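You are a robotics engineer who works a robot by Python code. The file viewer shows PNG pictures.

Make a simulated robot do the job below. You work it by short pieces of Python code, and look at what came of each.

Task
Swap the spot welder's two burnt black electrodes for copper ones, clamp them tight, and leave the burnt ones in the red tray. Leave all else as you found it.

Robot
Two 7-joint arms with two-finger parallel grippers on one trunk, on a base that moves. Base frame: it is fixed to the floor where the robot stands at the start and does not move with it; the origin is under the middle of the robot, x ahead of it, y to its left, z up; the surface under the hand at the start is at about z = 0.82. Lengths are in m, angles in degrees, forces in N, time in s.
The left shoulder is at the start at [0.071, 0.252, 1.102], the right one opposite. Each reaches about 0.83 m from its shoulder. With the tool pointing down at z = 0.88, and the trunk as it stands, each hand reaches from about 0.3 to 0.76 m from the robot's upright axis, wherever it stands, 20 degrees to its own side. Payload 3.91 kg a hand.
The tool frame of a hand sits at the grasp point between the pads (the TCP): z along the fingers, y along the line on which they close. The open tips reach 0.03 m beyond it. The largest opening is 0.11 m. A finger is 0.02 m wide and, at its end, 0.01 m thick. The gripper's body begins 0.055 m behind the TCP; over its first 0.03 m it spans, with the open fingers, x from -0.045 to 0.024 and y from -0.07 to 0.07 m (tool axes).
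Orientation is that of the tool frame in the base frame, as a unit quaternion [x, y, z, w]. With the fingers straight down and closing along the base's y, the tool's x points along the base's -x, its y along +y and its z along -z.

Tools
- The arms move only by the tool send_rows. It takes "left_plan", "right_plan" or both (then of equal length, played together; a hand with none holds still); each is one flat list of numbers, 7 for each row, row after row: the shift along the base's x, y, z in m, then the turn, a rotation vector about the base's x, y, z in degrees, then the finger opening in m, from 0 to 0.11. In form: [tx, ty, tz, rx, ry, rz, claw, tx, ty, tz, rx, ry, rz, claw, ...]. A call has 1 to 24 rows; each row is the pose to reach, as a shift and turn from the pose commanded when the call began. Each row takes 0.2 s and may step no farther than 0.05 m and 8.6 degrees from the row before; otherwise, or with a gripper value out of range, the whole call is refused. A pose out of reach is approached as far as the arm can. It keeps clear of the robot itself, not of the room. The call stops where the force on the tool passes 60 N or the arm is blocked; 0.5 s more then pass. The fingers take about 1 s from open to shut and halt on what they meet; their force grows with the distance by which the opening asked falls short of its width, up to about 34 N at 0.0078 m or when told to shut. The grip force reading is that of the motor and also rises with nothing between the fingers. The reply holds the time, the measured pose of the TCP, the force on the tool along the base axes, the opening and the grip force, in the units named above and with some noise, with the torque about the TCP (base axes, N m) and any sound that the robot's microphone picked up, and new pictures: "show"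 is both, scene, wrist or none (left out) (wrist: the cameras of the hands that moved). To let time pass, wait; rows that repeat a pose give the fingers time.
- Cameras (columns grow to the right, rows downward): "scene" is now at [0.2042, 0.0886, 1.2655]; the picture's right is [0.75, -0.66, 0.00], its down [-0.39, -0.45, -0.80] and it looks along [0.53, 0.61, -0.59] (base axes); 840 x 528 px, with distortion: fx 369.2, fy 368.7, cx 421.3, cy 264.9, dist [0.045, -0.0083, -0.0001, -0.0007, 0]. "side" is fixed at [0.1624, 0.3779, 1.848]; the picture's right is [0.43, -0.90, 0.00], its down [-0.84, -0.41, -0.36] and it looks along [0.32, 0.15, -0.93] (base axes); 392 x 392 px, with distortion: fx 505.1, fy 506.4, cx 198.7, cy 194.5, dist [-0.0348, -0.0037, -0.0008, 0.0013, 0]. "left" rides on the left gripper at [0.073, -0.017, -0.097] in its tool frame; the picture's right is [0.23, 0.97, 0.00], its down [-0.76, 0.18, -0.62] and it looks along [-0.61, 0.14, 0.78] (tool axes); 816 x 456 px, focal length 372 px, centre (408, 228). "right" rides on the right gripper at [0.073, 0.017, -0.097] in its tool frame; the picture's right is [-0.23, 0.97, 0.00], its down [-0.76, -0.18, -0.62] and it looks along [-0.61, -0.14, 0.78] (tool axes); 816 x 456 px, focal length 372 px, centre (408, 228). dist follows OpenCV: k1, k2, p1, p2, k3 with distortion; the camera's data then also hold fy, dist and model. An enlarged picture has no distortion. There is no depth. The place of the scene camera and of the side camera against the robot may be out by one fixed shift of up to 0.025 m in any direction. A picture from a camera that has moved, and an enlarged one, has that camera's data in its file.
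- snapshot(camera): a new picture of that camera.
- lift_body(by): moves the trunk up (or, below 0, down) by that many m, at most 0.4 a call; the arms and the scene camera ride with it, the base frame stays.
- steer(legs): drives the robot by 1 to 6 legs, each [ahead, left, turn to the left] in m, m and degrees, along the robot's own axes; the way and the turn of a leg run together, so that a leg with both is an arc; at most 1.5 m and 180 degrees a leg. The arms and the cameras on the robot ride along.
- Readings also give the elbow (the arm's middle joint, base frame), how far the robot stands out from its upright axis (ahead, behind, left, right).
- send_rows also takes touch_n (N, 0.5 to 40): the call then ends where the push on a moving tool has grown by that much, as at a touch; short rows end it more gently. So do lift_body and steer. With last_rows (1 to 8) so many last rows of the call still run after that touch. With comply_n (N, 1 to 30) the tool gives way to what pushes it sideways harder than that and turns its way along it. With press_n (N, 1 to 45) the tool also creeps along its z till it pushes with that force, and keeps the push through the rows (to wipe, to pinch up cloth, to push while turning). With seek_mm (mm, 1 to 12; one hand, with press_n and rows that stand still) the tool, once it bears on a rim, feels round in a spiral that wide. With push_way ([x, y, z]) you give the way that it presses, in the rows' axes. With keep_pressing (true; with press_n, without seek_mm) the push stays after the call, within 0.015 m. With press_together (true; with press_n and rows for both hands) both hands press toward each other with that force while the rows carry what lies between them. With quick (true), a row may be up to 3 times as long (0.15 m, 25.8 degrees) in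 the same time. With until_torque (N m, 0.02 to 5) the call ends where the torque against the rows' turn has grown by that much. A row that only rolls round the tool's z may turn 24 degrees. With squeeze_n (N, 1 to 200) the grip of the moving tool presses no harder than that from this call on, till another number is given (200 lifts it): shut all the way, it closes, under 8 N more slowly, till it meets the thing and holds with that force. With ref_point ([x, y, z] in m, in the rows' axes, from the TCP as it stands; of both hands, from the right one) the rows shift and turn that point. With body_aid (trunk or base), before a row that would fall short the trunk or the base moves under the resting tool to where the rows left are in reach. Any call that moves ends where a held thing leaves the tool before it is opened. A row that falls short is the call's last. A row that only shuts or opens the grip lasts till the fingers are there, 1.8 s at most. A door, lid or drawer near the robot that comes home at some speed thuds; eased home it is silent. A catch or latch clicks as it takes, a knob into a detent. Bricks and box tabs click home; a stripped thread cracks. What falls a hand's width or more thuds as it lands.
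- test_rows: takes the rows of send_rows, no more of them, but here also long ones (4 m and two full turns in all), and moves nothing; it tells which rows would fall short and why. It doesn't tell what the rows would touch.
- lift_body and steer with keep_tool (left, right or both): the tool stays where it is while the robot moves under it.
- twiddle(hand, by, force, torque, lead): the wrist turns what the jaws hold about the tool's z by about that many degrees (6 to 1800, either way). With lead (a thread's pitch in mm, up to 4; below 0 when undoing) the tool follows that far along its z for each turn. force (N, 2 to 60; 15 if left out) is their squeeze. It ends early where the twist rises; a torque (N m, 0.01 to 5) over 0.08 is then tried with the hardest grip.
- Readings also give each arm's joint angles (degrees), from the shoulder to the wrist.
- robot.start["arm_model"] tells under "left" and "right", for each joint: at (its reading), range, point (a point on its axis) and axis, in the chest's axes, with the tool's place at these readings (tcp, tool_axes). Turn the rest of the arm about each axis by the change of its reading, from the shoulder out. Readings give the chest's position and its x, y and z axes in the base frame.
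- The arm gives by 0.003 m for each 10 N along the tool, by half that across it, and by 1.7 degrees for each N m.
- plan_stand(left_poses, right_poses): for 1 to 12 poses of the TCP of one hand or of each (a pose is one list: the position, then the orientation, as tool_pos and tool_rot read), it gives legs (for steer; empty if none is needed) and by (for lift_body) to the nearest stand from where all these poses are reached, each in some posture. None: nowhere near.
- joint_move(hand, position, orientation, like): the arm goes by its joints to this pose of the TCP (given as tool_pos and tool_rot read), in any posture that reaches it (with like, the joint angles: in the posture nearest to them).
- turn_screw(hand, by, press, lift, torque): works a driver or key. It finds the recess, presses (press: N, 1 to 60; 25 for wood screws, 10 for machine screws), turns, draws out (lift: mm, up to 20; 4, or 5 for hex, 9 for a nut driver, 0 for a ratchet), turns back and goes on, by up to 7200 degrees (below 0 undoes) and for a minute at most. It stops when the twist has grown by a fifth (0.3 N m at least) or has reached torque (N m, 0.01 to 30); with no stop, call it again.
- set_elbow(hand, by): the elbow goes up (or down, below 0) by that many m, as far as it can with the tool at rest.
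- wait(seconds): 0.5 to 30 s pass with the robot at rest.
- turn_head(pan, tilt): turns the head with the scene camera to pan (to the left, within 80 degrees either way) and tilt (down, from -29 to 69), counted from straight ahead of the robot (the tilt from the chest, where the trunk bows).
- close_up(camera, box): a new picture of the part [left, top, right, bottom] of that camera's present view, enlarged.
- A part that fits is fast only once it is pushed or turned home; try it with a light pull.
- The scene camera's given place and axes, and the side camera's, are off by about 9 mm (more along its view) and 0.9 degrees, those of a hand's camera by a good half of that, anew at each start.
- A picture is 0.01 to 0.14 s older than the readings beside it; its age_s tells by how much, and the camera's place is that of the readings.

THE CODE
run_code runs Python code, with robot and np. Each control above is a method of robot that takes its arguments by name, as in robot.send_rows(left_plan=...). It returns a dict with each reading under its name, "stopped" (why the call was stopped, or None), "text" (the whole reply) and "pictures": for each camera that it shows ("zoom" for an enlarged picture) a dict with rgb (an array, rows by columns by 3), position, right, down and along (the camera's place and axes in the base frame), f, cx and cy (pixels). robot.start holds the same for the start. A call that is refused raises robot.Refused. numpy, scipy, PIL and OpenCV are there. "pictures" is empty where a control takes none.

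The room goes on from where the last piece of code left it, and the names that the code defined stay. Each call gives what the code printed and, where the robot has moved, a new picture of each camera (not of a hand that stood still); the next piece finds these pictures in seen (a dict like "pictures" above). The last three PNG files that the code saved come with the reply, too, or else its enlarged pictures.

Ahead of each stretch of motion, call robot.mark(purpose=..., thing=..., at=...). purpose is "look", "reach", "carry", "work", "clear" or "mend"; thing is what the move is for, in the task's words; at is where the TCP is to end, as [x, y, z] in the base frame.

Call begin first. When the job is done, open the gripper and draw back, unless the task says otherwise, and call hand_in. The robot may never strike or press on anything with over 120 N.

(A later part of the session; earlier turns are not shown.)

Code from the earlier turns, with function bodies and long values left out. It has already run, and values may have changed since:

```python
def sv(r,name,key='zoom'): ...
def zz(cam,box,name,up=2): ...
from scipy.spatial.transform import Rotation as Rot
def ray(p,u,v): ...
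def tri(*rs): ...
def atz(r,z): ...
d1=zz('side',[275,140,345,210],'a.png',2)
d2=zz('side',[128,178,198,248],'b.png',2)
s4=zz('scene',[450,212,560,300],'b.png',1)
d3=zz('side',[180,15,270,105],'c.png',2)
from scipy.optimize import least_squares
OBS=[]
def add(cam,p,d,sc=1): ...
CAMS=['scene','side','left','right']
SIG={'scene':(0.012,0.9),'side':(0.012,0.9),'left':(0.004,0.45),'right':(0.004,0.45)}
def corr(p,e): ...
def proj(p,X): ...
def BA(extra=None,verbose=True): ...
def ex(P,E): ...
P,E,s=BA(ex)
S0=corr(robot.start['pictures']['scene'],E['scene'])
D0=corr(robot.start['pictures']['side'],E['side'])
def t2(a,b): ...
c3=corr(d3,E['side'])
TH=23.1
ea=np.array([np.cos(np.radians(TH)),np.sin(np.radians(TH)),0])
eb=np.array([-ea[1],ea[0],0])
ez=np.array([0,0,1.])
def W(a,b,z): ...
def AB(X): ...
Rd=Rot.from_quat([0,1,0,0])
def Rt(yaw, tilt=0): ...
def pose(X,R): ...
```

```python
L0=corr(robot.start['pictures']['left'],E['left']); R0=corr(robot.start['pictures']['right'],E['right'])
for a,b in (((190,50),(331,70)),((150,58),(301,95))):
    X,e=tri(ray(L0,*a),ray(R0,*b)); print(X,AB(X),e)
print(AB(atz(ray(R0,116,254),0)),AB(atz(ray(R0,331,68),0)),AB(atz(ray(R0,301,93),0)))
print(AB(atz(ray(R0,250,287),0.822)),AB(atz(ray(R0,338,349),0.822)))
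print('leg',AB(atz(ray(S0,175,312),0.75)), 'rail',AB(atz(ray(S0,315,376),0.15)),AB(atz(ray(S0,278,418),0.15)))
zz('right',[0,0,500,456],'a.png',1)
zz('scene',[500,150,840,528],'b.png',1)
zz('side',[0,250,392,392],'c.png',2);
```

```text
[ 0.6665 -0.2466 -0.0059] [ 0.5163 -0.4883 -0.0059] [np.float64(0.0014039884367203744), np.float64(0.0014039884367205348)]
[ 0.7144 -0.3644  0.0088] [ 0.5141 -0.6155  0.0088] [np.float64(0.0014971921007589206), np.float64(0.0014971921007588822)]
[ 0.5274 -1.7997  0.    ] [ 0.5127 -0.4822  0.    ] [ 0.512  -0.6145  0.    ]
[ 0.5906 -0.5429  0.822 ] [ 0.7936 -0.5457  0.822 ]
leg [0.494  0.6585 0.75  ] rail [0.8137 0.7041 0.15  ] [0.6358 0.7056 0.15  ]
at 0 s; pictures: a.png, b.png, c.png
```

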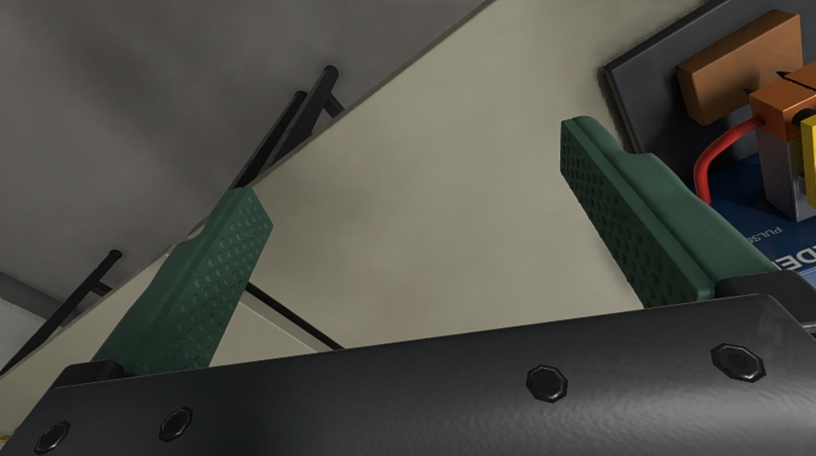

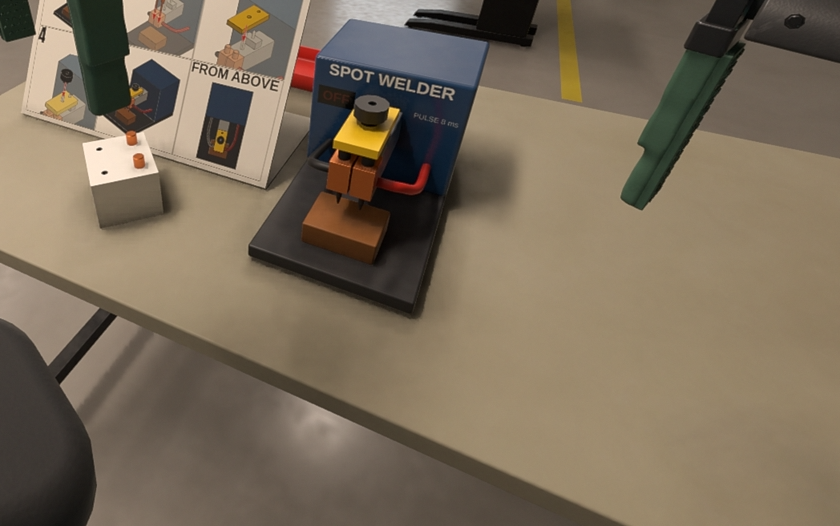

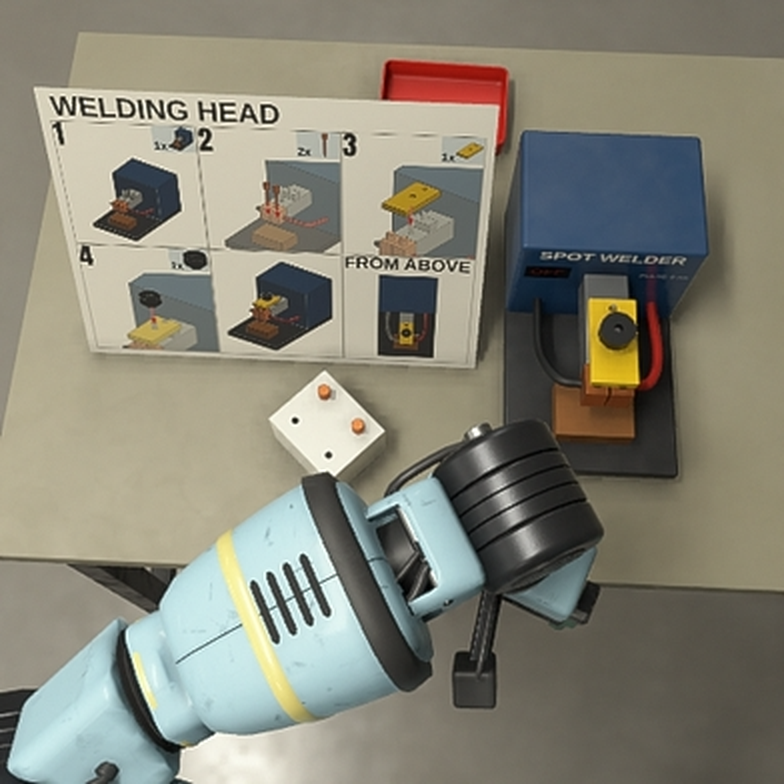

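```python
AM=robot.start['arm_model']
def chest_of(st): return np.array(st['chest position']),np.array(st['chest axes']).T
def chest_at(a,b,hrel,dz=0):
    Rz=Rot.from_euler('z',TH+hrel,degrees=True).as_matrix()
    return W(a,b,0)+Rz@np.array([0.054,0,1.1123+dz]),Rz@np.array(robot.start['chest axes']).T
def rodr(ax,t):
    K=np.array([[0,-ax[2],ax[1]],[ax[2],0,-ax[0]],[-ax[1],ax[0],0]]); return np.eye(3)+np.sin(t)*K+(1-np.cos(t))*K@K
MM={h:dict(at=np.array(AM[h]['at']),pt=np.array(AM[h]['point']),ax=np.array([np.array(a)/np.linalg.norm(a) for a in AM[h]['axis']]),tcp=np.array(AM[h]['tcp']),T=np.array(AM[h]['tool_axes']).T,rg=np.array(AM[h]['range'])) for h in AM}
def fk(h,q,ch):
    m=MM[h]; t,R=ch[0].copy(),ch[1].copy(); pts=[];axs=[]
    for i in range(7):
        pts.append(R@m['pt'][i]+t);axs.append(R@m['ax'][i])
        Ri=rodr(m['ax'][i],np.radians(q[i]-m['at'][i]))
        t=t+R@(m['pt'][i]-Ri@m['pt'][i]);R=R@Ri
    return R@m['tcp']+t,R@m['T'],np.array(pts),np.array(axs)
def ik(h,X,R,ch,q0,n=60,bias=0.0):
    q=np.array(q0,float);m=MM[h];Rm=R.as_matrix();mid=m['rg'].mean(1);half=(m['rg'][:,1]-m['rg'][:,0])/2
    for k in range(n):
        p,T,pts,axs=fk(h,q,ch)
        e=np.r_[X-p,0.3*Rot.from_matrix(Rm@T.T).as_rotvec()]
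        if np.linalg.norm(e)<1e-4 and (bias==0 or k>n-10): break
        J=np.vstack([np.cross(axs,p-pts).T,0.3*axs.T])
        Ji=J.T@np.linalg.inv(J@J.T+1e-4*np.eye(6))
        dq=Ji@e
        if bias and k<=n-10: dq+=(np.eye(7)-Ji@J)@(-bias*((q-mid)/half)**3)
        dq*=min(1,0.3/np.abs(dq).max())
        q=np.clip(q+np.degrees(dq),m['rg'][:,0],m['rg'][:,1])
    p,T,pts,axs=fk(h,q,ch)
    return q,np.linalg.norm(X-p)+0.3*Rot.from_matrix(Rm@T.T).magnitude(),pts
st=robot.start
for h in ('left','right'):
    p,T,pts,axs=fk(h,st[h+'_joint angles'],chest_of(st)); print(p,pts[3],pts[5])
def Ry(yaw,lean=0,ax=ea): return Rot.from_rotvec(np.radians(lean)*ax)*Rt(TH+yaw)
# yaw 0: camera toward -a, closing along b ; yaw 90: camera toward -b, closing along a
for stand in [(0.28,0,45,0),(0.28,0,45,0.1),(0.30,0.0,35,0.1),(0.33,0.02,30,0.1),(0.28,-0.04,50,0.1)]:
    ch=chest_at(*stand); print('stand',stand)
    for h,nm,X,R in [('right','hold',W(.646,.083,.979),Ry(80)),('right','holdup',W(.646,.083,1.12),Ry(80)),('right','trayup',W(1.02,.2,1.10),Ry(90,15)),('right','tray',W(1.025,.24,.915),Ry(90,25)),('right','eB',W(.6426,.374,.918),Ry(90)),('right','eBup',W(.6426,.374,1.05),Ry(90)),
                     ('left','nut',W(.682,.096,1.008),Ry(0)),('left','nutup',W(.682,.096,1.07),Ry(0)),('left','eC',W(.6076,.338,.918),Ry(-60)),('left','tab',W(.54,.25,.858),Ry(0))]:
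        q,e,pts=ik(h,X,R,ch,st[h+'_joint angles'],80,0.3)
        print('  ',h,nm,np.round(q),round(e,4),'elb',AB(pts[3]),'wr',AB(pts[5]))
```

```text
[0.3046 0.3721 1.1411] [0.0585 0.5451 1.2626] [0.3047 0.3721 1.3311]
[0.4641 0.0524 1.1218] [ 0.3939 -0.2194  1.1837] [0.4639 0.0525 1.3118]
stand (0.28, 0, 45, 0)
   right hold [ 122.   54.  -76.  143.  -77.   98. -124.] 0.0 elb [ 0.8418 -0.1498  1.1171] wr [0.6459 0.083  1.169 ]
   right holdup [ 135.   48.  -62.  130.  -54.  112. -123.] 0.0001 elb [ 0.8337 -0.1247  1.1802] wr [0.6459 0.083  1.31  ]
   right trayup [ 132.   38.  -77.   48.  -88.  100. -172.] 0.2147 elb [ 0.8298 -0.065   1.1703] wr [1.0194 0.1507 1.2835]
   right tray [ 110.   42.  -72.   57.  -89.   74. -172.] 0.2152 elb [ 0.8381 -0.0854  1.0651] wr [1.0244 0.1596 1.0873]
   right eB [ 123.   10.  -94.   83.  -86.   87. -152.] 0.0 elb [0.7619 0.0896 1.1202] wr [0.6425 0.374  1.108 ]
   right eBup [ 134.    8.  -86.   77.  -77.   99. -154.] 0.0 elb [0.7485 0.089  1.1874] wr [0.6425 0.374  1.24  ]
   left nut [-35. 147.  85. 105. 111. -73.  68.] 0.5556 elb [0.2317 0.5289 1.2257] wr [0.5173 0.415  1.2522]
   left nutup [-27. 147.  86. 101. 121. -74.  61.] 0.5441 elb [0.2168 0.5139 1.2641] wr [0.5016 0.4125 1.3259]
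   left eC [-51. 147.  80. 102.  98. -80. -20.] 0.215 elb [0.2481 0.5458 1.1463] wr [0.5412 0.4544 1.1145]
   left tab [-59. 147.  79. 120.  86. -79.  62.] 0.2249 elb [0.2504 0.5481 1.1042] wr [0.4937 0.3662 1.0503]
stand (0.28, 0, 45, 0.1)
   right hold [ 111.   55.  -89.  144.  -98.   91. -126.] 0.0048 elb [ 0.84   -0.157   1.1697] wr [0.6478 0.0845 1.1687]
   right holdup [ 125.   52.  -71.  141.  -69.  102. -124.] 0.0001 elb [ 0.8408 -0.1443  1.2353] wr [0.6459 0.083  1.31  ]
   right trayup [ 121.   44.  -77.   59.  -89.   90. -172.] 0.1985 elb [ 0.8406 -0.092   1.2177] wr [1.0195 0.1508 1.2836]
   right tray [ 101.   40.  -73.   52.  -89.   65. -172.] 0.2421 elb [ 0.829  -0.077   1.1217] wr [1.0242 0.1596 1.0873]
   right eB [ 114.    8.  -99.   80.  -94.   79. -152.] 0.0 elb [0.7568 0.0934 1.1668] wr [0.6425 0.374  1.108 ]
   right eBup [ 126.    9.  -92.   83.  -84.   90. -152.] 0.0 elb [0.7608 0.0889 1.2367] wr [0.6425 0.374  1.24  ]
   left nut [-51. 147.  82. 109.  94. -77.  77.] 0.5866 elb [0.2485 0.5459 1.2447] wr [0.5278 0.4168 1.2207]
   left nutup [-41. 147.  84. 107. 105. -74.  72.] 0.5658 elb [0.2396 0.5369 1.2974] wr [0.5237 0.4164 1.3037]
   left eC [-63. 147.  77. 100.  85. -77. -19.] 0.2347 elb [0.2497 0.5476 1.1806] wr [0.5354 0.4573 1.1068]
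   left tab [-66. 147.  73. 116.  72. -76.  62.] 0.2615 elb [0.2479 0.5466 1.1646] wr [0.4895 0.3783 1.0722]
stand (0.3, 0.0, 35, 0.1)
   right hold [ 117.   39.  -95.  138.  -96.   87. -126.] 0.0001 elb [ 0.8368 -0.1587  1.1881] wr [0.6459 0.0831 1.169 ]
   right holdup [ 129.   38.  -76.  134.  -71.   98. -127.] 0.0001 elb [ 0.8329 -0.1563  1.2553] wr [0.6459 0.083  1.31  ]
   right trayup [ 123.   26.  -79.   47.  -88.   89. -172.] 0.2163 elb [ 0.826  -0.083   1.2262] wr [1.0193 0.1507 1.2835]
   right tray [ 104.   21.  -75.   38.  -89.   65. -172.] 0.2686 elb [ 0.8109 -0.0607  1.1256] wr [1.0239 0.1594 1.0874]
   right eB [ 113.   -8.  -99.   68.  -93.   80. -159.] 0.0 elb [0.7246 0.0815 1.1627] wr [0.6425 0.374  1.108 ]
   right eBup [ 126.   -7.  -92.   70.  -83.   90. -158.] 0.0 elb [0.7294 0.0778 1.2376] wr [0.6425 0.374  1.24  ]
   left nut [-51. 147.  82. 111.  95. -77.  79.] 0.455 elb [0.3637 0.5431 1.2445] wr [0.6109 0.3606 1.2157]
   left nutup [-41. 147.  83. 109. 105. -76.  75.] 0.4387 elb [0.3541 0.5362 1.295 ] wr [0.6079 0.3607 1.2937]
   left eC [-55. 147.  67. 111.  87. -69. -12.] 0.065 elb [0.364  0.5455 1.2189] wr [0.596  0.374  1.1092]
   left tab [-66. 147.  68. 124.  69. -74.  70.] 0.119 elb [0.3624 0.5441 1.1624] wr [0.5333 0.3085 1.0597]
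stand (0.33, 0.02, 30, 0.1)
   right hold [ 119.   32.  -97.  139.  -96.   86. -122.] 0.0 elb [ 0.8515 -0.1457  1.1954] wr [0.6459 0.083  1.169 ]
   right holdup [ 130.   32.  -76.  136.  -70.   97. -124.] 0.0001 elb [ 0.8459 -0.1475  1.2643] wr [0.6459 0.083  1.31  ]
   right trayup [ 122.   24.  -78.   54.  -88.   89. -172.] 0.1936 elb [ 0.8448 -0.0965  1.2234] wr [1.0195 0.1507 1.2835]
   right tray [ 104.   20.  -79.   47.  -89.   64. -172.] 0.2392 elb [ 0.8317 -0.079   1.1237] wr [1.0242 0.1596 1.0873]
   right eB [ 113.  -13. -100.   70.  -93.   80. -156.] 0.0 elb [0.7381 0.0857 1.163 ] wr [0.6425 0.374  1.108 ]
   right eBup [ 127.  -12.  -92.   72.  -83.   89. -156.] 0.0 elb [0.7425 0.082  1.2404] wr [0.6425 0.374  1.24  ]
   left nut [-51. 147.  81. 116.  95. -77.  87.] 0.4035 elb [0.4403 0.5552 1.2482] wr [0.6505 0.3315 1.2163]
   left nutup [-40. 147.  83. 115. 106. -75.  82.] 0.3866 elb [0.4284 0.5482 1.3025] wr [0.6472 0.3307 1.295 ]
   left eC [-47. 147.  57. 123.  85. -62.  -1.] 0.012 elb [0.4359 0.557  1.2534] wr [0.6064 0.3445 1.1086]
   left tab [-66. 147.  64. 133.  64. -74.  82.] 0.0786 elb [0.4386 0.5569 1.1605] wr [0.5424 0.2856 1.0561]
stand (0.28, -0.04, 50, 0.1)
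   right hold [ 111.   55.  -88.  142.  -98.   91. -123.] 0.0 elb [ 0.8516 -0.1472  1.17  ] wr [0.6459 0.083  1.169 ]
   right holdup [ 126.   53.  -72.  138.  -70.  102. -121.] 0.0001 elb [ 0.8512 -0.1352  1.2361] wr [0.6459 0.083  1.31  ]
   right trayup [ 122.   47.  -77.   58.  -89.   90. -172.] 0.1885 elb [ 0.8491 -0.0982  1.2183] wr [1.0195 0.1508 1.2836]
   right tray [ 100.   42.  -72.   52.  -89.   64. -172.] 0.2317 elb [ 0.8372 -0.0833  1.1232] wr [1.0242 0.1596 1.0873]
   right eB [ 114.    9.  -98.   75.  -93.   80. -153.] 0.0 elb [0.7507 0.0906 1.1648] wr [0.6425 0.374  1.108 ]
   right eBup [ 125.   10.  -92.   77.  -84.   90. -153.] 0.0 elb [0.7553 0.0868 1.2346] wr [0.6425 0.374  1.24  ]
   left nut [-52. 147.  82. 108.  94. -77.  71.] 0.5932 elb [0.2012 0.5012 1.2432] wr [0.4934 0.4049 1.2196]
   left nutup [-42. 147.  84. 106. 105. -74.  66.] 0.5732 elb [0.1937 0.4921 1.2944] wr [0.4895 0.4046 1.3016]
   left eC [-63. 147.  78.  94.  86. -77. -27.] 0.2817 elb [0.2021 0.5029 1.1811] wr [0.5    0.4709 1.1069]
   left tab [-66. 147.  73. 111.  74. -75.  52.] 0.2722 elb [0.2006 0.5018 1.165 ] wr [0.4681 0.3794 1.072 ]
at 0 s; pictures: none, as the robot has not moved
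```

```python
qL=[120,10,-85,80,95,-90,0]; qR=[120,30,-85,100,-88,90,0]
import itertools
res=[]
for a,b,hd in itertools.product((0.26,0.30,0.34),(-0.06,-0.02,0.02,0.06),(25,32,39,46)):
    ch=chest_at(a,b,hd,0.1); out=[]
    for h,X,R,q0 in [('right',W(.646,.083,.979),Ry(-100),qR),('right',W(1.025,.235,.915),Ry(-90,25),qR),('right',W(.6426,.374,.918),Ry(-90),qR),('left',W(.682,.096,1.008),Ry(0),qL)]:
        q,e,pts=ik(h,X,R,ch,q0,30,0.0); out.append((q,e))
    if max(o[1] for o in out)<0.001:
        print(a,b,hd,'hold j4 %.0f | tray j4 %.0f | eB j2 %.0f j4 %.0f | nut j2 %.0f j4 %.0f j7 %.0f'%(out[0][0][3],out[1][0][3],out[2][0][1],out[2][0][3],out[3][0][1],out[3][0][3],out[3][0][6]))
```

```text
0.26 -0.06 46 hold j4 133 | tray j4 14 | eB j2 0 j4 59 | nut j2 -20 j4 70 j7 44
0.26 0.02 39 hold j4 140 | tray j4 33 | eB j2 4 j4 76 | nut j2 -22 j4 73 j7 55
0.26 0.06 32 hold j4 140 | tray j4 16 | eB j2 1 j4 79 | nut j2 -19 j4 77 j7 63
0.3 -0.06 39 hold j4 130 | tray j4 24 | eB j2 -14 j4 50 | nut j2 -6 j4 91 j7 57
0.3 -0.06 46 hold j4 137 | tray j4 48 | eB j2 -2 j4 63 | nut j2 -14 j4 83 j7 51
0.3 -0.02 39 hold j4 138 | tray j4 44 | eB j2 -5 j4 67 | nut j2 -11 j4 88 j7 61
0.3 -0.02 46 hold j4 144 | tray j4 58 | eB j2 6 j4 77 | nut j2 -19 j4 81 j7 55
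0.3 0.02 32 hold j4 138 | tray j4 37 | eB j2 -8 j4 70 | nut j2 -9 j4 92 j7 69
0.3 0.06 25 hold j4 138 | tray j4 26 | eB j2 -11 j4 74 | nut j2 -8 j4 95 j7 77
0.34 -0.06 39 hold j4 133 | tray j4 49 | eB j2 -16 j4 53 | nut j2 -2 j4 101 j7 64
0.34 -0.06 46 hold j4 139 | tray j4 63 | eB j2 -5 j4 66 | nut j2 -9 j4 94 j7 58
0.34 -0.02 32 hold j4 135 | tray j4 45 | eB j2 -18 j4 59 | nut j2 -0 j4 105 j7 73
0.34 -0.02 39 hold j4 141 | tray j4 60 | eB j2 -8 j4 70 | nut j2 -8 j4 99 j7 67
0.34 0.02 25 hold j4 136 | tray j4 39 | eB j2 -20 j4 64 | nut j2 1 j4 108 j7 82
0.34 0.02 32 hold j4 142 | tray j4 57 | eB j2 -11 j4 74 | nut j2 -7 j4 102 j7 76
0.34 0.06 25 hold j4 143 | tray j4 52 | eB j2 -13 j4 77 | nut j2 -6 j4 104 j7 84
at 0 s; pictures: none, as the robot has not moved
```

```python
s5=zz('scene',[425,160,505,235],'a.png',1)
def ata(r,a):
    o,d=r; return o+d*(a-o@ea)/(d@ea)
c5=corr(s5,E['scene'])
for z in (0.845,0.85,0.855,0.86):
    print(z,'near',AB(atz(ray(c5,375,305),z)),'far',AB(atz(ray(c5,400,170),z)),'side far',AB(atz(ray(c3,380/2,149/2),z)),'side near',AB(atz(ray(c3,605/2,505/2),z)),'R',AB(atz(ray(c3,641/2,340/2),z))[1],'L',AB(atz(ray(c3,91/2,240/2),z))[1])
c4=corr(s4,E['scene']); c1=corr(d1,E['side']); c2=corr(d2,E['side'])
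print('nut dia',np.linalg.norm(atz(ray(c1,289/2,290/2),.9932)-atz(ray(c1,497/2,296/2),.9932)))
print('nut hole',np.linalg.norm(atz(ray(c1,368/2,292/2),.9932)-atz(ray(c1,419/2,292/2),.9932)))
print('pin hole',AB(atz(ray(c1,360/2,181/2),.971)),np.linalg.norm(atz(ray(c1,337/2,181/2),.971)-atz(ray(c1,383/2,181/2),.971)))
print('head dia',np.linalg.norm(atz(ray(c2,527/2,415/2),.899)-atz(ray(c2,601/2,415/2),.899)),'hole',np.linalg.norm(atz(ray(c2,376/2,586/2),.8856)-atz(ray(c2,420/2,586/2),.8856)))
print('nut front top/bottom, collar',AB(ata(ray(c4,405,105),0.6817-0.0175)),AB(ata(ray(c4,402,155),0.6817-0.0175)),AB(ata(ray(c4,410,168),0.6817-0.009)))
print('plate bottom',AB(ata(ray(c4,455,307),0.6353)),AB(ata(ray(c4,266,259),0.6353)))
```

```text
0.845 near [0.9913 0.2767 0.845 ] far [1.1015 0.3092 0.845 ] side far [1.0929 0.2593 0.845 ] side near [0.9795 0.1958 0.845 ] R 0.1865635973857303 L 0.3378749936241037
0.85 near [0.9818 0.2734 0.85  ] far [1.0906 0.3055 0.85  ] side far [1.0889 0.2595 0.85  ] side near [0.9761 0.1963 0.85  ] R 0.1870489999138697 L 0.3376025806047038
0.855 near [0.9723 0.2701 0.855 ] far [1.0797 0.3018 0.855 ] side far [1.0849 0.2596 0.855 ] side near [0.9727 0.1967 0.855 ] R 0.18753440244200908 L 0.33733016758530365
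0.86 near [0.9628 0.2668 0.86  ] far [1.0689 0.298  0.86  ] side far [1.0809 0.2597 0.86  ] side near [0.9693 0.1972 0.86  ] R 0.1880198049701483 L 0.3370577545659036
nut dia 0.03421221033288826
nut hole 0.008405675754866029
pin hole [0.7123 0.0955 0.971 ] 0.007839172756028743
head dia 0.013041652739805775 hole 0.007776667473198927
nut front top/bottom, collar [0.6642 0.0969 0.9926] [0.6642 0.0958 0.9794] [0.6727 0.0951 0.9712]
plate bottom [0.6353 0.073  0.9618] [0.6353 0.1174 0.9612]
at 0 s; pictures: a.png
```

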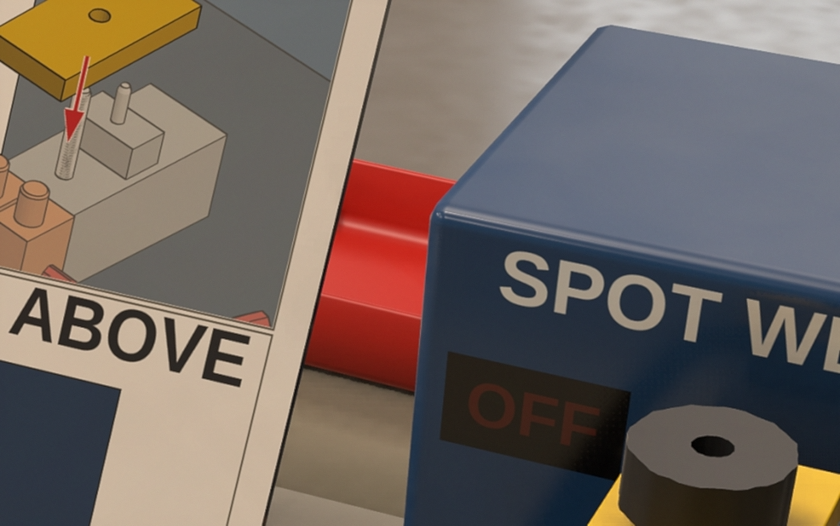

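```python
robot.mark(purpose='reach',thing='spot welder (take the working stand)',at=[0.304,0.3715,1.271])
st=robot.lift_body(by=0.13)
print(st['text'])
```

```text
clock: 2.1
left_tool_pos: [0.3056, 0.3729, 1.2692]
left_tool_rot: [0.0, 1.0, 0.0, -0.002]
left_contact_force: [-0.3, 0.0, 0.7]
left_ft_torque: [0.0, 0.02, 0.0]
left_gripper_width: 0.11
left_grip_force: 0.0
left_joint angles: [14.8, 124.2, 18.1, 118.8, 129.9, -90.3, 33.4]
left_elbow: [0.0363, 0.5209, 1.4409]
right_tool_pos: [0.4655, 0.0524, 1.2492]
right_tool_rot: [0.0, 1.0, 0.0, -0.001]
right_contact_force: [0.5, -1.1, 0.0]
right_ft_torque: [-0.01, 0.02, -0.03]
right_gripper_width: 0.1103
right_grip_force: 0.1
right_joint angles: [116.0, -2.5, -74.6, 64.1, -82.8, 109.3, -110.2]
right_elbow: [0.3351, -0.2085, 1.3378]
trunk travel left (down, up): [-0.496, 0.018]
robot x, y, heading: [0.0006, -0.002, 0.1]
stands out: [0.513, 0.28, 0.604, 0.309]
chest position: [0.0004, 0.0001, 1.2487]
chest axes: [[0.9798, -0.0002, -0.2001], [0.0001, 1.0, -0.0003], [0.2001, 0.0003, 0.9798]]
head pan, tilt: [48.9, 36.5]
at 2 s; pictures: scene, right, left, side
```

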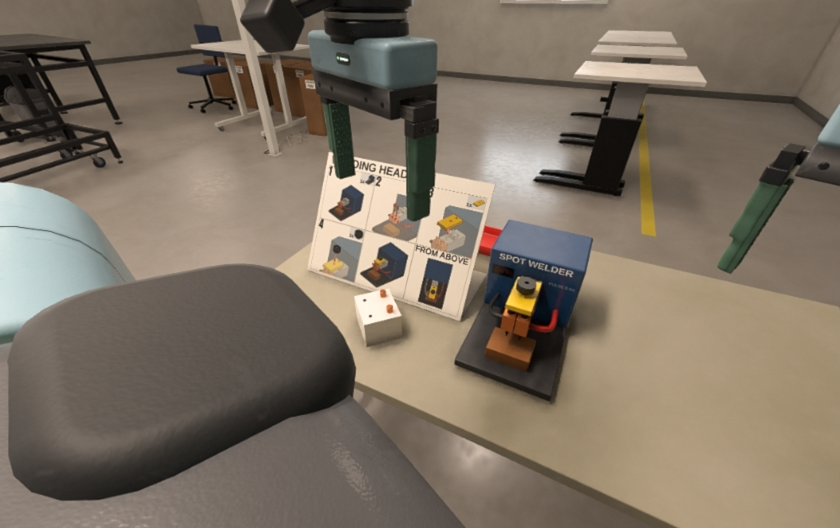

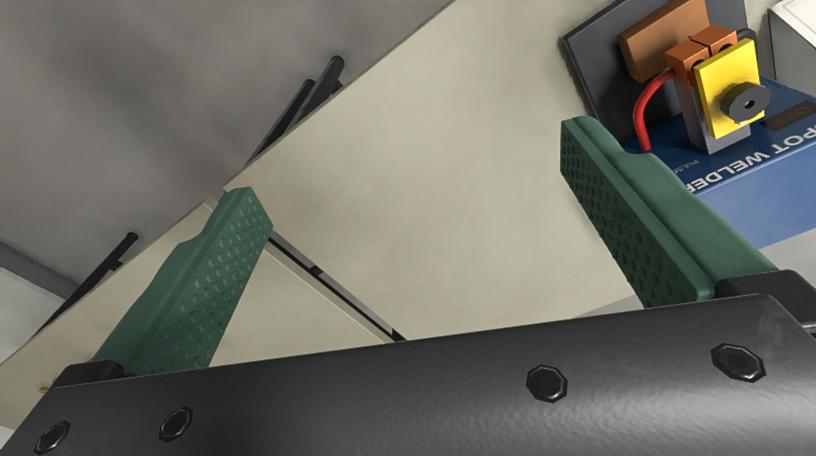

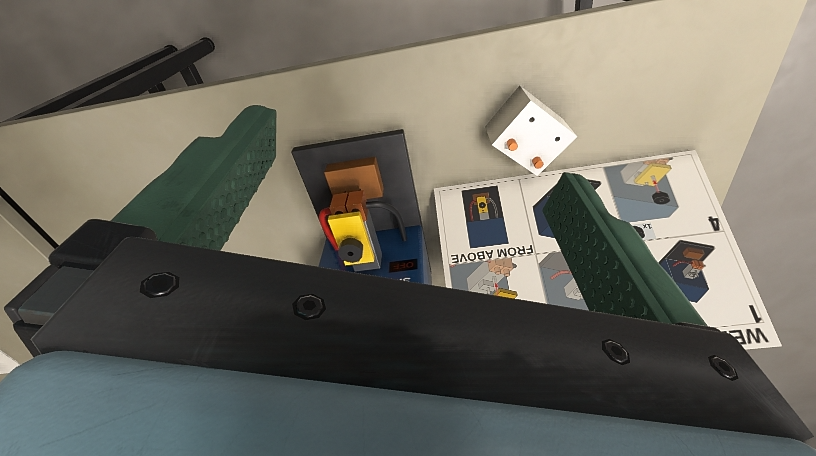

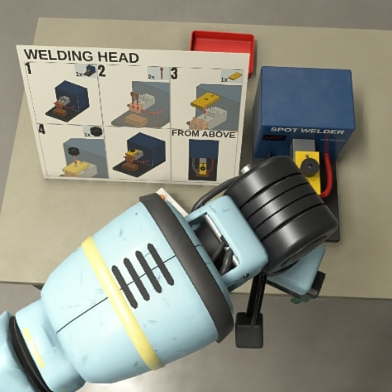

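```python
r2=zz('right',[610,0,816,150],'a.png',1)
l3=zz('left',[290,150,420,275],'b.png',1)
l4=zz('left',[470,80,600,182],'c.png',1)
print({k:v for k,v in seen['scene'].items() if k!='rgb'})
```

```text
{'position': array([0.1136, 0.089 , 1.4189]), 'right': array([ 0.7533, -0.6577, -0.0006]), 'down': array([-0.392 , -0.4483, -0.8034]), 'along': array([ 0.5281,  0.6054, -0.5955]), 'f': 369.2, 'cx': 421.3, 'cy': 264.9, 'fy': 368.7, 'dist': array([ 0.045 , -0.0083, -0.0001, -0.0007,  0.    ]), 'model': 'radial', 'age_s': 0.022}
at 2 s; pictures: a.png, b.png, c.png
```

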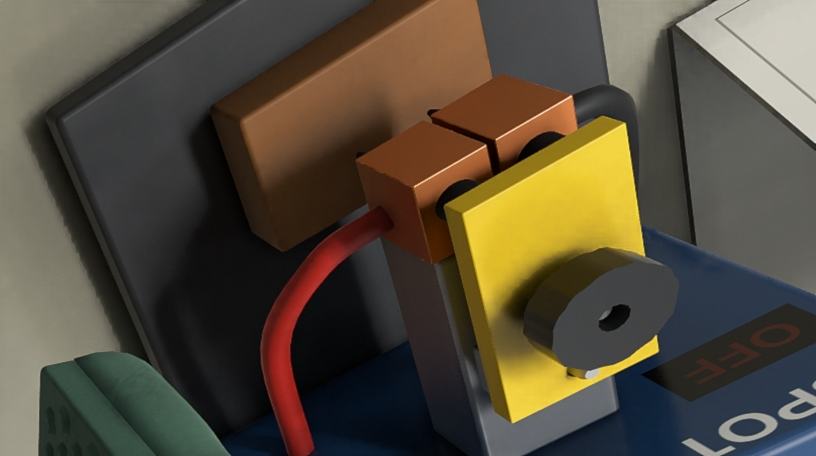

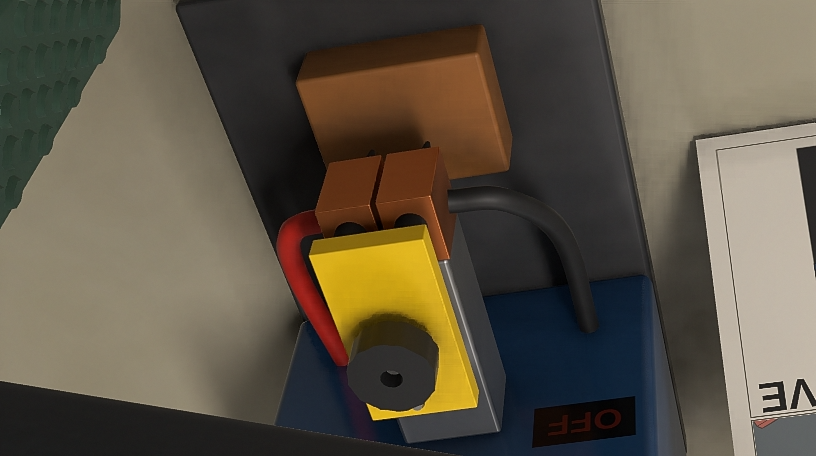

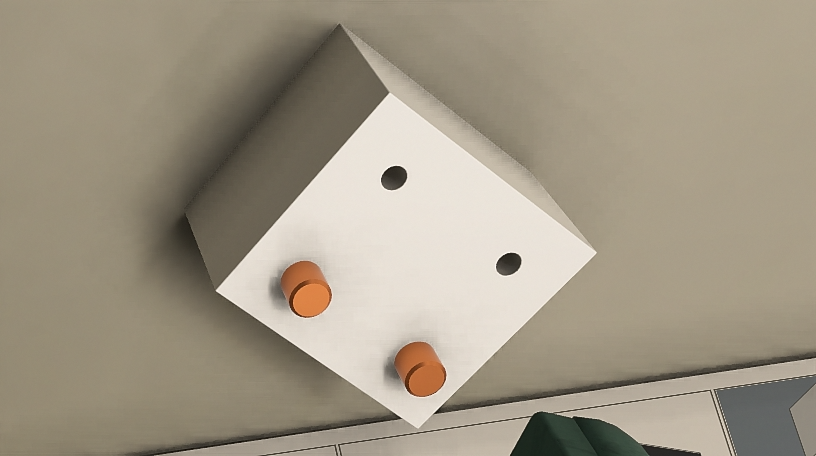

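```python
add('right',r2,dict(pFR=(462,213),pFL=(626,123),pBL=(658,351),pBR=(511,422),nut=(614,318),hTR=(415,187),hTL=(572,97),hBR=(357,161),hBL=(502,74),aFR=(241,119)))
add('left',l3,dict(pFR=(310,255),pFL=(422,239),pBL=(477,407),pBR=(373,419),nut=(391,379),hTL=(432,196),hBL=(438,147),hBR=(329,163),hTR=(316,212),aFL=(478,53),aFR=(298,82)))
add('left',l4,dict(D=(390,93),Db=(340,24),C=(216,291),Cb=(186,213),B=(418,428),A=(596,252),hD=(394,178),hA=(509,264),eC=(311,300),eB=(427,381)))
def BA(extra=None,verbose=True,show=None):
    names=sorted({o[2] for o in OBS}); ni={n:i for i,n in enumerate(names)}
    keyf=lambda o:(o[0],)+tuple(np.round(o[1]['position'],5))+tuple(np.round(o[1]['along'],5))
    views=sorted({keyf(o) for o in OBS}); vi={v:i for i,v in enumerate(views)}
    X0=[]
    for n in names:
        rs=[ray(o[1],o[3],o[4]) for o in OBS if o[2]==n]
        X0.append(P[n] if n in P else tri(*rs)[0] if len(rs)>1 else atz(rs[0],0.95))
    ci=np.array([CAMS.index(o[0]) for o in OBS]); pi=np.array([ni[o[2]] for o in OBS]); wi=np.array([vi[keyf(o)] for o in OBS])
    Ms=[]
    for o in OBS:
        U,_,Vt=np.linalg.svd(np.array([o[1]['right'],o[1]['down'],o[1]['along']]).T);Ms.append(U@Vt)
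    Ms=np.array(Ms);C=np.array([o[1]['position'] for o in OBS]);F=np.array([o[1]['f'] for o in OBS])
    UV=np.array([[o[3]-o[1]['cx'],o[4]-o[1]['cy']] for o in OBS]); sg=np.array([0.8 if o[0]=='side' else 1.5 for o in OBS])
    n3=3*len(names); pr=np.array([[SIG[c][0]]*3+[np.radians(SIG[c][1])]*3 for c in CAMS]); vs=np.array([0.0003]*3+[np.radians(0.06)]*3)
    def f(x):
        Ec=x[:24].reshape(4,6);X=x[24:24+n3].reshape(-1,3);V=x[24+n3:].reshape(-1,6)
        e=Ec[ci]+V[wi]
        d=np.einsum('nij,ni->nj',Ms,X[pi]-C)-e[:,:3]
        d=Rot.from_rotvec(e[:,3:]).inv().apply(d)
        r=[((F[:,None]*d[:,:2]/d[:,2:]-UV)/sg[:,None]).ravel(),(Ec/pr).ravel(),(V/vs).ravel()]
        if extra: r.append(np.array(extra({n:X[i] for n,i in ni.items()},{c:Ec[i] for i,c in enumerate(CAMS)})))
        return np.concatenate(r)
    s=least_squares(f,np.r_[np.zeros(24),np.ravel(X0),np.zeros(6*len(views))],x_scale=0.01,loss='soft_l1',f_scale=2)
    x=s.x; sd=np.sqrt(np.diag(np.linalg.pinv(s.jac.T@s.jac)))
    E={c:x[6*i:6*i+6] for i,c in enumerate(CAMS)}; Pn={n:x[24+3*i:27+3*i] for i,n in enumerate(names)}
    if verbose:
        rr=np.abs(s.fun[:2*len(OBS)]).reshape(-1,2).max(1); k=rr.argmax()
        print('cost %.1f'%s.cost,len(s.fun),'worst',OBS[k][0],OBS[k][2:],round(rr[k],1))
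        for i,c in enumerate(CAMS): print(c,E[c][:3],np.degrees(E[c][3:]),'sd',sd[6*i:6*i+3])
        for i,n in enumerate(names):
            if show is None or n in show: print(n,'ab',AB(Pn[n]),sd[24+3*i:27+3*i])
    return Pn,E,s
P,E,s=BA(ex,show=['nut','eB','eC','Cb','tL','tR','pFL','pFR','pBL','pBR','hTL','A'])
CH0=chest_of(st)
def chest_at(a,b,hrel):
    Rz=Rot.from_euler('z',TH+hrel,degrees=True).as_matrix()
    return W(a,b,0)+Rz@CH0[0],Rz@CH0[1]
qL=[100,10,-85,80,95,-90,0]; qR=[100,30,-85,100,-88,90,0]
for a,b,hd in itertools.product((0.33,0.35,0.37),(-0.02,0.01,0.04,0.07),(32,38,44)):
    ch=chest_at(a,b,hd); out=[]
    for h,X,R,q0 in [('right',W(.646,.083,.979),Ry(-100),qR),('right',W(1.025,.235,.915),Ry(-90,25),qR),('right',W(.6426,.374,.918),Ry(-90),qR),('left',W(.682,.096,1.008),Ry(0),qL)]:
        q,e,pts=ik(h,X,R,ch,q0,30,0.0); out.append((q,e))
    if max(o[1] for o in out)<0.001:
        print(a,b,hd,'hold j4 %.0f | tray j4 %.0f | eB j2 %.0f j4 %.0f | nut j2 %.0f j4 %.0f j7 %.0f'%(out[0][0][3],out[1][0][3],out[2][0][1],out[2][0][3],out[3][0][1],out[3][0][3],out[3][0][6]))
```

```text
cost 26.3 270 worst left ('Cb', 186.0, 213.0) 1.5
scene [-0.0059  0.0112  0.0093] [ 0.425   0.1382 -0.2088] sd [0.0037 0.0039 0.0035]
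side [0.0027 0.0024 0.0041] [-0.2817 -0.0678  0.1069] sd [0.0049 0.0051 0.0046]
left [-0.0003  0.0059 -0.0068] [ 0.3388 -0.2525  0.0542] sd [0.003  0.0036 0.0036]
right [ 0.     -0.0036  0.0043] [ 0.175   0.0528 -0.2743] sd [0.0031 0.0035 0.0036]
A ab [0.612  0.4273 0.8881] [0.0043 0.004  0.0043]
Cb ab [0.6043 0.3101 0.8247] [0.0041 0.0036 0.0046]
eB ab [0.6402 0.3727 0.9024] [0.0042 0.0038 0.0043]
eC ab [0.6053 0.3366 0.9024] [0.0041 0.0036 0.0043]
hTL ab [0.6305 0.1179 0.9479] [0.0039 0.0033 0.0041]
nut ab [0.6794 0.095  0.9944] [0.004  0.0034 0.004 ]
pBL ab [0.7191 0.1171 0.9722] [0.0041 0.0035 0.0041]
pBR ab [0.7192 0.0731 0.9722] [0.0042 0.0035 0.0041]
pFL ab [0.6331 0.117  0.9723] [0.0039 0.0033 0.0041]
pFR ab [0.6331 0.0732 0.9722] [0.0039 0.0033 0.0041]
tL ab [0.6431 0.1074 0.8876] [0.004  0.0034 0.0043]
tR ab [0.643  0.083  0.8876] [0.004  0.0034 0.0043]
0.33 -0.02 44 hold j4 134 | tray j4 33 | eB j2 -5 j4 57 | nut j2 -13 j4 83 j7 52
0.33 0.01 38 hold j4 134 | tray j4 22 | eB j2 -8 j4 60 | nut j2 -11 j4 86 j7 59
0.33 0.01 44 hold j4 139 | tray j4 45 | eB j2 1 j4 69 | nut j2 -17 j4 81 j7 54
0.33 0.04 38 hold j4 139 | tray j4 38 | eB j2 -2 j4 71 | nut j2 -15 j4 84 j7 61
0.33 0.04 44 hold j4 144 | tray j4 53 | eB j2 6 j4 78 | nut j2 -21 j4 79 j7 56
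0.33 0.07 32 hold j4 139 | tray j4 28 | eB j2 -4 j4 73 | nut j2 -14 j4 85 j7 68
0.33 0.07 38 hold j4 144 | tray j4 47 | eB j2 4 j4 80 | nut j2 -20 j4 81 j7 63
0.35 -0.02 38 hold j4 130 | tray j4 22 | eB j2 -16 j4 48 | nut j2 -5 j4 93 j7 60
0.35 -0.02 44 hold j4 135 | tray j4 45 | eB j2 -6 j4 59 | nut j2 -11 j4 88 j7 55
0.35 0.01 38 hold j4 136 | tray j4 39 | eB j2 -9 j4 62 | nut j2 -9 j4 91 j7 63
0.35 0.01 44 hold j4 141 | tray j4 54 | eB j2 -0 j4 70 | nut j2 -15 j4 87 j7 58
0.35 0.04 32 hold j4 136 | tray j4 31 | eB j2 -11 j4 65 | nut j2 -8 j4 94 j7 70
0.35 0.04 38 hold j4 141 | tray j4 49 | eB j2 -3 j4 73 | nut j2 -13 j4 89 j7 65
0.35 0.07 32 hold j4 141 | tray j4 42 | eB j2 -5 j4 75 | nut j2 -12 j4 91 j7 71
0.37 -0.02 38 hold j4 132 | tray j4 38 | eB j2 -17 j4 50 | nut j2 -3 j4 98 j7 64
0.37 -0.02 44 hold j4 137 | tray j4 53 | eB j2 -8 j4 60 | nut j2 -9 j4 94 j7 59
0.37 0.01 32 hold j4 133 | tray j4 31 | eB j2 -18 j4 55 | nut j2 -2 j4 101 j7 71
0.37 0.01 38 hold j4 137 | tray j4 49 | eB j2 -10 j4 64 | nut j2 -7 j4 97 j7 66
0.37 0.01 44 hold j4 142 | tray j4 61 | eB j2 -2 j4 71 | nut j2 -13 j4 92 j7 61
0.37 0.04 32 hold j4 138 | tray j4 44 | eB j2 -12 j4 67 | nut j2 -6 j4 99 j7 73
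0.37 0.04 38 hold j4 143 | tray j4 57 | eB j2 -4 j4 74 | nut j2 -12 j4 94 j7 68
0.37 0.07 32 hold j4 143 | tray j4 52 | eB j2 -6 j4 77 | nut j2 -11 j4 96 j7 75
at 2 s; pictures: none, as the robot has not moved
```

```python
fL1=zz('left',[150,90,330,260],'a.png',1)
fL2=zz('left',[510,160,690,330],'b.png',1)
stF=st
```

```text
at 2 s; pictures: a.png, b.png
```

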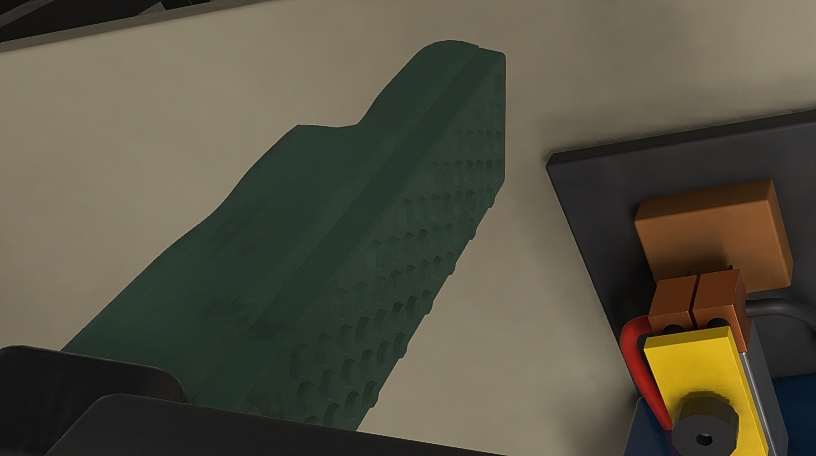

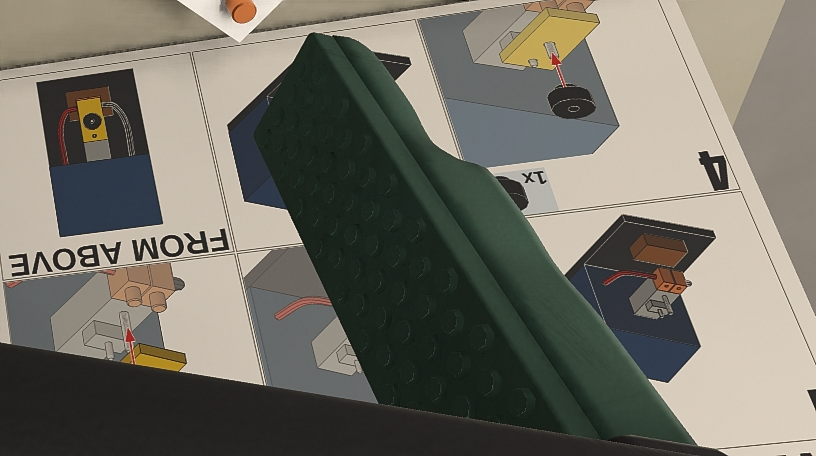

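```python
fR1=zz('right',[130,175,310,375],'a.png',1)
fR2=zz('right',[540,105,720,315],'b.png',1)
```

```text
at 2 s; pictures: a.png, b.png
```

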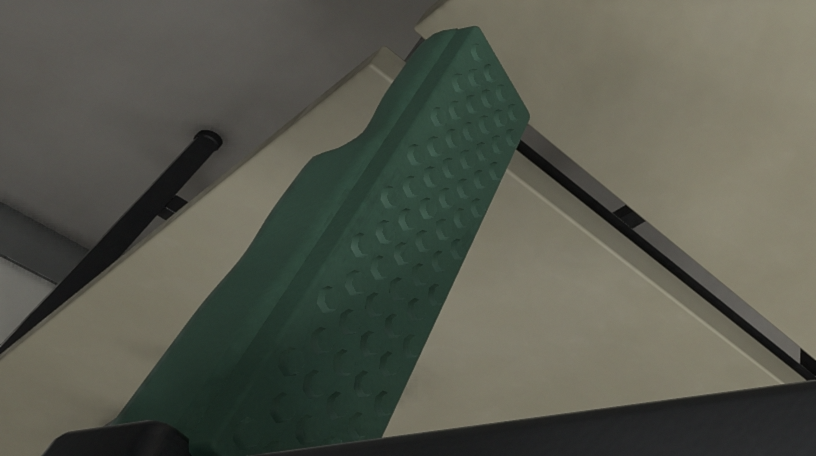

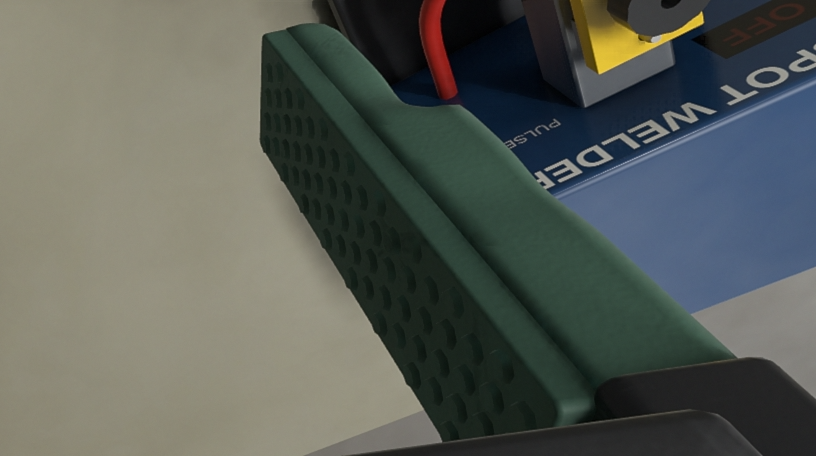

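```python
def toolpose(st,h): return np.array(st[h+'_tool_pos']),Rot.from_quat(st[h+'_tool_rot'])
def intool(p,st,h):
    t,R=toolpose(st,h); q={k:v for k,v in p.items() if k!='rgb'}
    q['position']=R.inv().apply(np.array(p['position'])-t)
    for k in ('right','down','along'): q[k]=R.inv().apply(np.array(p[k]))
    return q
for h,p in (('left',fL1),('right',fR1)):
    print(intool(p,stF,h)); print(intool(robot.start['pictures'][h],robot.start,h))
FING=[]
def addf(h,p,st,w,lst):
    for sx,sy,u,v in lst: FING.append((h,intool(p,st,h),w,sx,sy,u,v))
addf('left',fL1,stF,0.11,[(1,-1,506,53),(-1,-1,505,181)]); addf('left',fL2,stF,0.11,[(1,1,311,32),(-1,1,252,136)])
addf('right',fR1,stF,0.11,[(1,-1,479,26),(-1,-1,531,118)]); addf('right',fR2,stF,0.11,[(1,1,262,34),(-1,1,260,146)])
def fing_res(E,ret=False):
    cs=[corr(p,E[h]) for h,p,*_ in FING]
    def rr(g): return np.concatenate([(proj(c,[sx*g[0],sy*(w/2+g[1]),g[2]])-[u,v])/2.5 for c,(h,p,w,sx,sy,u,v) in zip(cs,FING)]+[(g-[0.01,0,0.03])/[0.001,0.001,0.002]])
    g=np.array([0.01,0,0.03]); r0=rr(g); J=np.array([(rr(g+1e-4*e)-r0)/1e-4 for e in np.eye(3)]).T
    dg=-np.linalg.lstsq(J,r0,rcond=None)[0]
    return (g+dg,r0+J@dg) if ret else list(r0+J@dg)
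print(fing_res({h:np.zeros(6) for h in CAMS},True)); print(fing_res(E,True))
def ex2(P,E): return ex(P,E)+fing_res(E)
import time;t0=time.time()
P,E,s=BA(ex2,show=['nut','eB','eC','Cb','tL','tR','pFL','pFR','pBL','pBR','hTL','A']); print(fing_res(E,True),time.time()-t0)
```

```text
{'position': array([ 0.0716, -0.0174, -0.0985]), 'right': array([0.2279, 0.9737, 0.0025]), 'down': array([-0.7605,  0.1795, -0.6239]), 'along': array([-0.6079,  0.1403,  0.7815]), 'f': 998.0, 'cx': 858.6, 'cy': 370.2, 'age_s': 0.023}
{'position': array([ 0.0734, -0.0162, -0.0976]), 'right': array([ 0.2272,  0.9738, -0.0015]), 'down': array([-0.7631,  0.177 , -0.6217]), 'along': array([-0.6051,  0.1425,  0.7833]), 'f': 372.1, 'cx': 408.0, 'cy': 228.0, 'age_s': 0.054}
{'position': array([ 0.072 ,  0.0168, -0.0978]), 'right': array([-0.2269,  0.9739, -0.0003]), 'down': array([-0.7606, -0.1774, -0.6244]), 'along': array([-0.6083, -0.1416,  0.781 ]), 'f': 848.3, 'cx': 836.6, 'cy': 120.8, 'age_s': 0.043}
{'position': array([ 0.0723,  0.0179, -0.0995]), 'right': array([-0.2264,  0.9741,  0.0009]), 'down': array([-0.7622, -0.1766, -0.6228]), 'along': array([-0.6064, -0.1417,  0.7823]), 'f': 372.1, 'cx': 408.0, 'cy': 228.0, 'age_s': 0.041}
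(array([0.0102, 0.002 , 0.0301]), array([-16.5251,   4.1447, -15.4539,   6.2552,  -9.0008,   5.7558,
        -9.1492,   6.8943,  10.2694,  -7.4303,   9.5366,  -7.8833,
        -2.4565,  -4.8219,  -2.4853,  -6.4164,   0.1981,   1.9925,
         0.062 ]))
(array([0.0102, 0.0025, 0.0288]), array([ -8.3292,  -2.9457,  -7.8574,  -2.1023, -11.0306,  -3.0843,
       -10.056 ,  -2.4344,   3.9895,   2.013 ,   4.2845,   2.3015,
         4.3224,   3.8155,   3.5063,   3.3551,   0.2369,   2.5269,
        -0.5967]))
cost 32.3 289 worst left ('Cb', 186.0, 213.0) 1.7
scene [-0.0028  0.0132  0.0134] [ 0.4316  0.1882 -0.243 ] sd [0.0022 0.0026 0.002 ]
side [0.0061 0.0034 0.0114] [-0.2103 -0.0443  0.1117] sd [0.004  0.0042 0.0032]
left [-0.004   0.0035 -0.0015] [ 0.0796 -0.1756  0.0756] sd [0.0006 0.0012 0.0023]
right [ 0.0025 -0.0026  0.0085] [ 0.2738 -0.2482 -0.3673] sd [0.0006 0.0012 0.0022]
A ab [0.6136 0.4231 0.8856] [0.0018 0.0022 0.0033]
Cb ab [0.606  0.3063 0.8227] [0.0018 0.0017 0.0035]
eB ab [0.6418 0.3687 0.8998] [0.0018 0.002  0.0032]
eC ab [0.607  0.3327 0.8998] [0.0018 0.0018 0.0032]
hTL ab [0.6319 0.1151 0.9456] [0.0019 0.0012 0.003 ]
nut ab [0.6805 0.0923 0.9918] [0.002  0.0012 0.0029]
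pBL ab [0.7201 0.1142 0.9697] [0.0021 0.0014 0.003 ]
pBR ab [0.7202 0.0704 0.9697] [0.0022 0.0013 0.003 ]
pFL ab [0.6344 0.1142 0.9698] [0.0019 0.0012 0.003 ]
pFR ab [0.6345 0.0706 0.9697] [0.0019 0.0011 0.003 ]
tL ab [0.6446 0.1046 0.8853] [0.002  0.0013 0.0032]
tR ab [0.6446 0.0803 0.8853] [0.0021 0.0013 0.0032]
(array([0.0098, 0.0009, 0.0284]), array([ 0.1692, -0.282 ,  0.0015,  0.0926, -0.3464, -0.1594, -0.1356,
       -0.0873, -0.3092, -0.5773,  0.1124, -0.5138,  0.4516,  0.956 ,
        0.1086,  0.413 , -0.1999,  0.9186, -0.7931])) 2.3197062015533447
at 2 s; pictures: none, as the robot has not moved
```

```python
for i in range(4):
    r=robot.snapshot(camera='left'); p=r['pictures']['left']
    print(r.get('clock'),r.get('left_tool_pos'),p['position'],p['along'])
print(r.keys(), r['text'])
r=robot.test_rows(left_plan=[0,0,0,0,0,0,0.11]); print(r.keys(), r['text'])
```

```text
None None [0.2344 0.3555 1.368 ] [ 0.6048  0.1403 -0.7839]
None None [0.2344 0.3555 1.368 ] [ 0.6048  0.1403 -0.7839]
None None [0.2344 0.3555 1.368 ] [ 0.6048  0.1403 -0.7839]
None None [0.2344 0.3555 1.368 ] [ 0.6048  0.1403 -0.7839]
dict_keys(['stopped', 'text', 'taken', 'pictures']) taken
dict_keys(['stopped', 'text', 'every row is in reach', 'pictures']) every row is in reach
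at 2 s; pictures: scene, side
```

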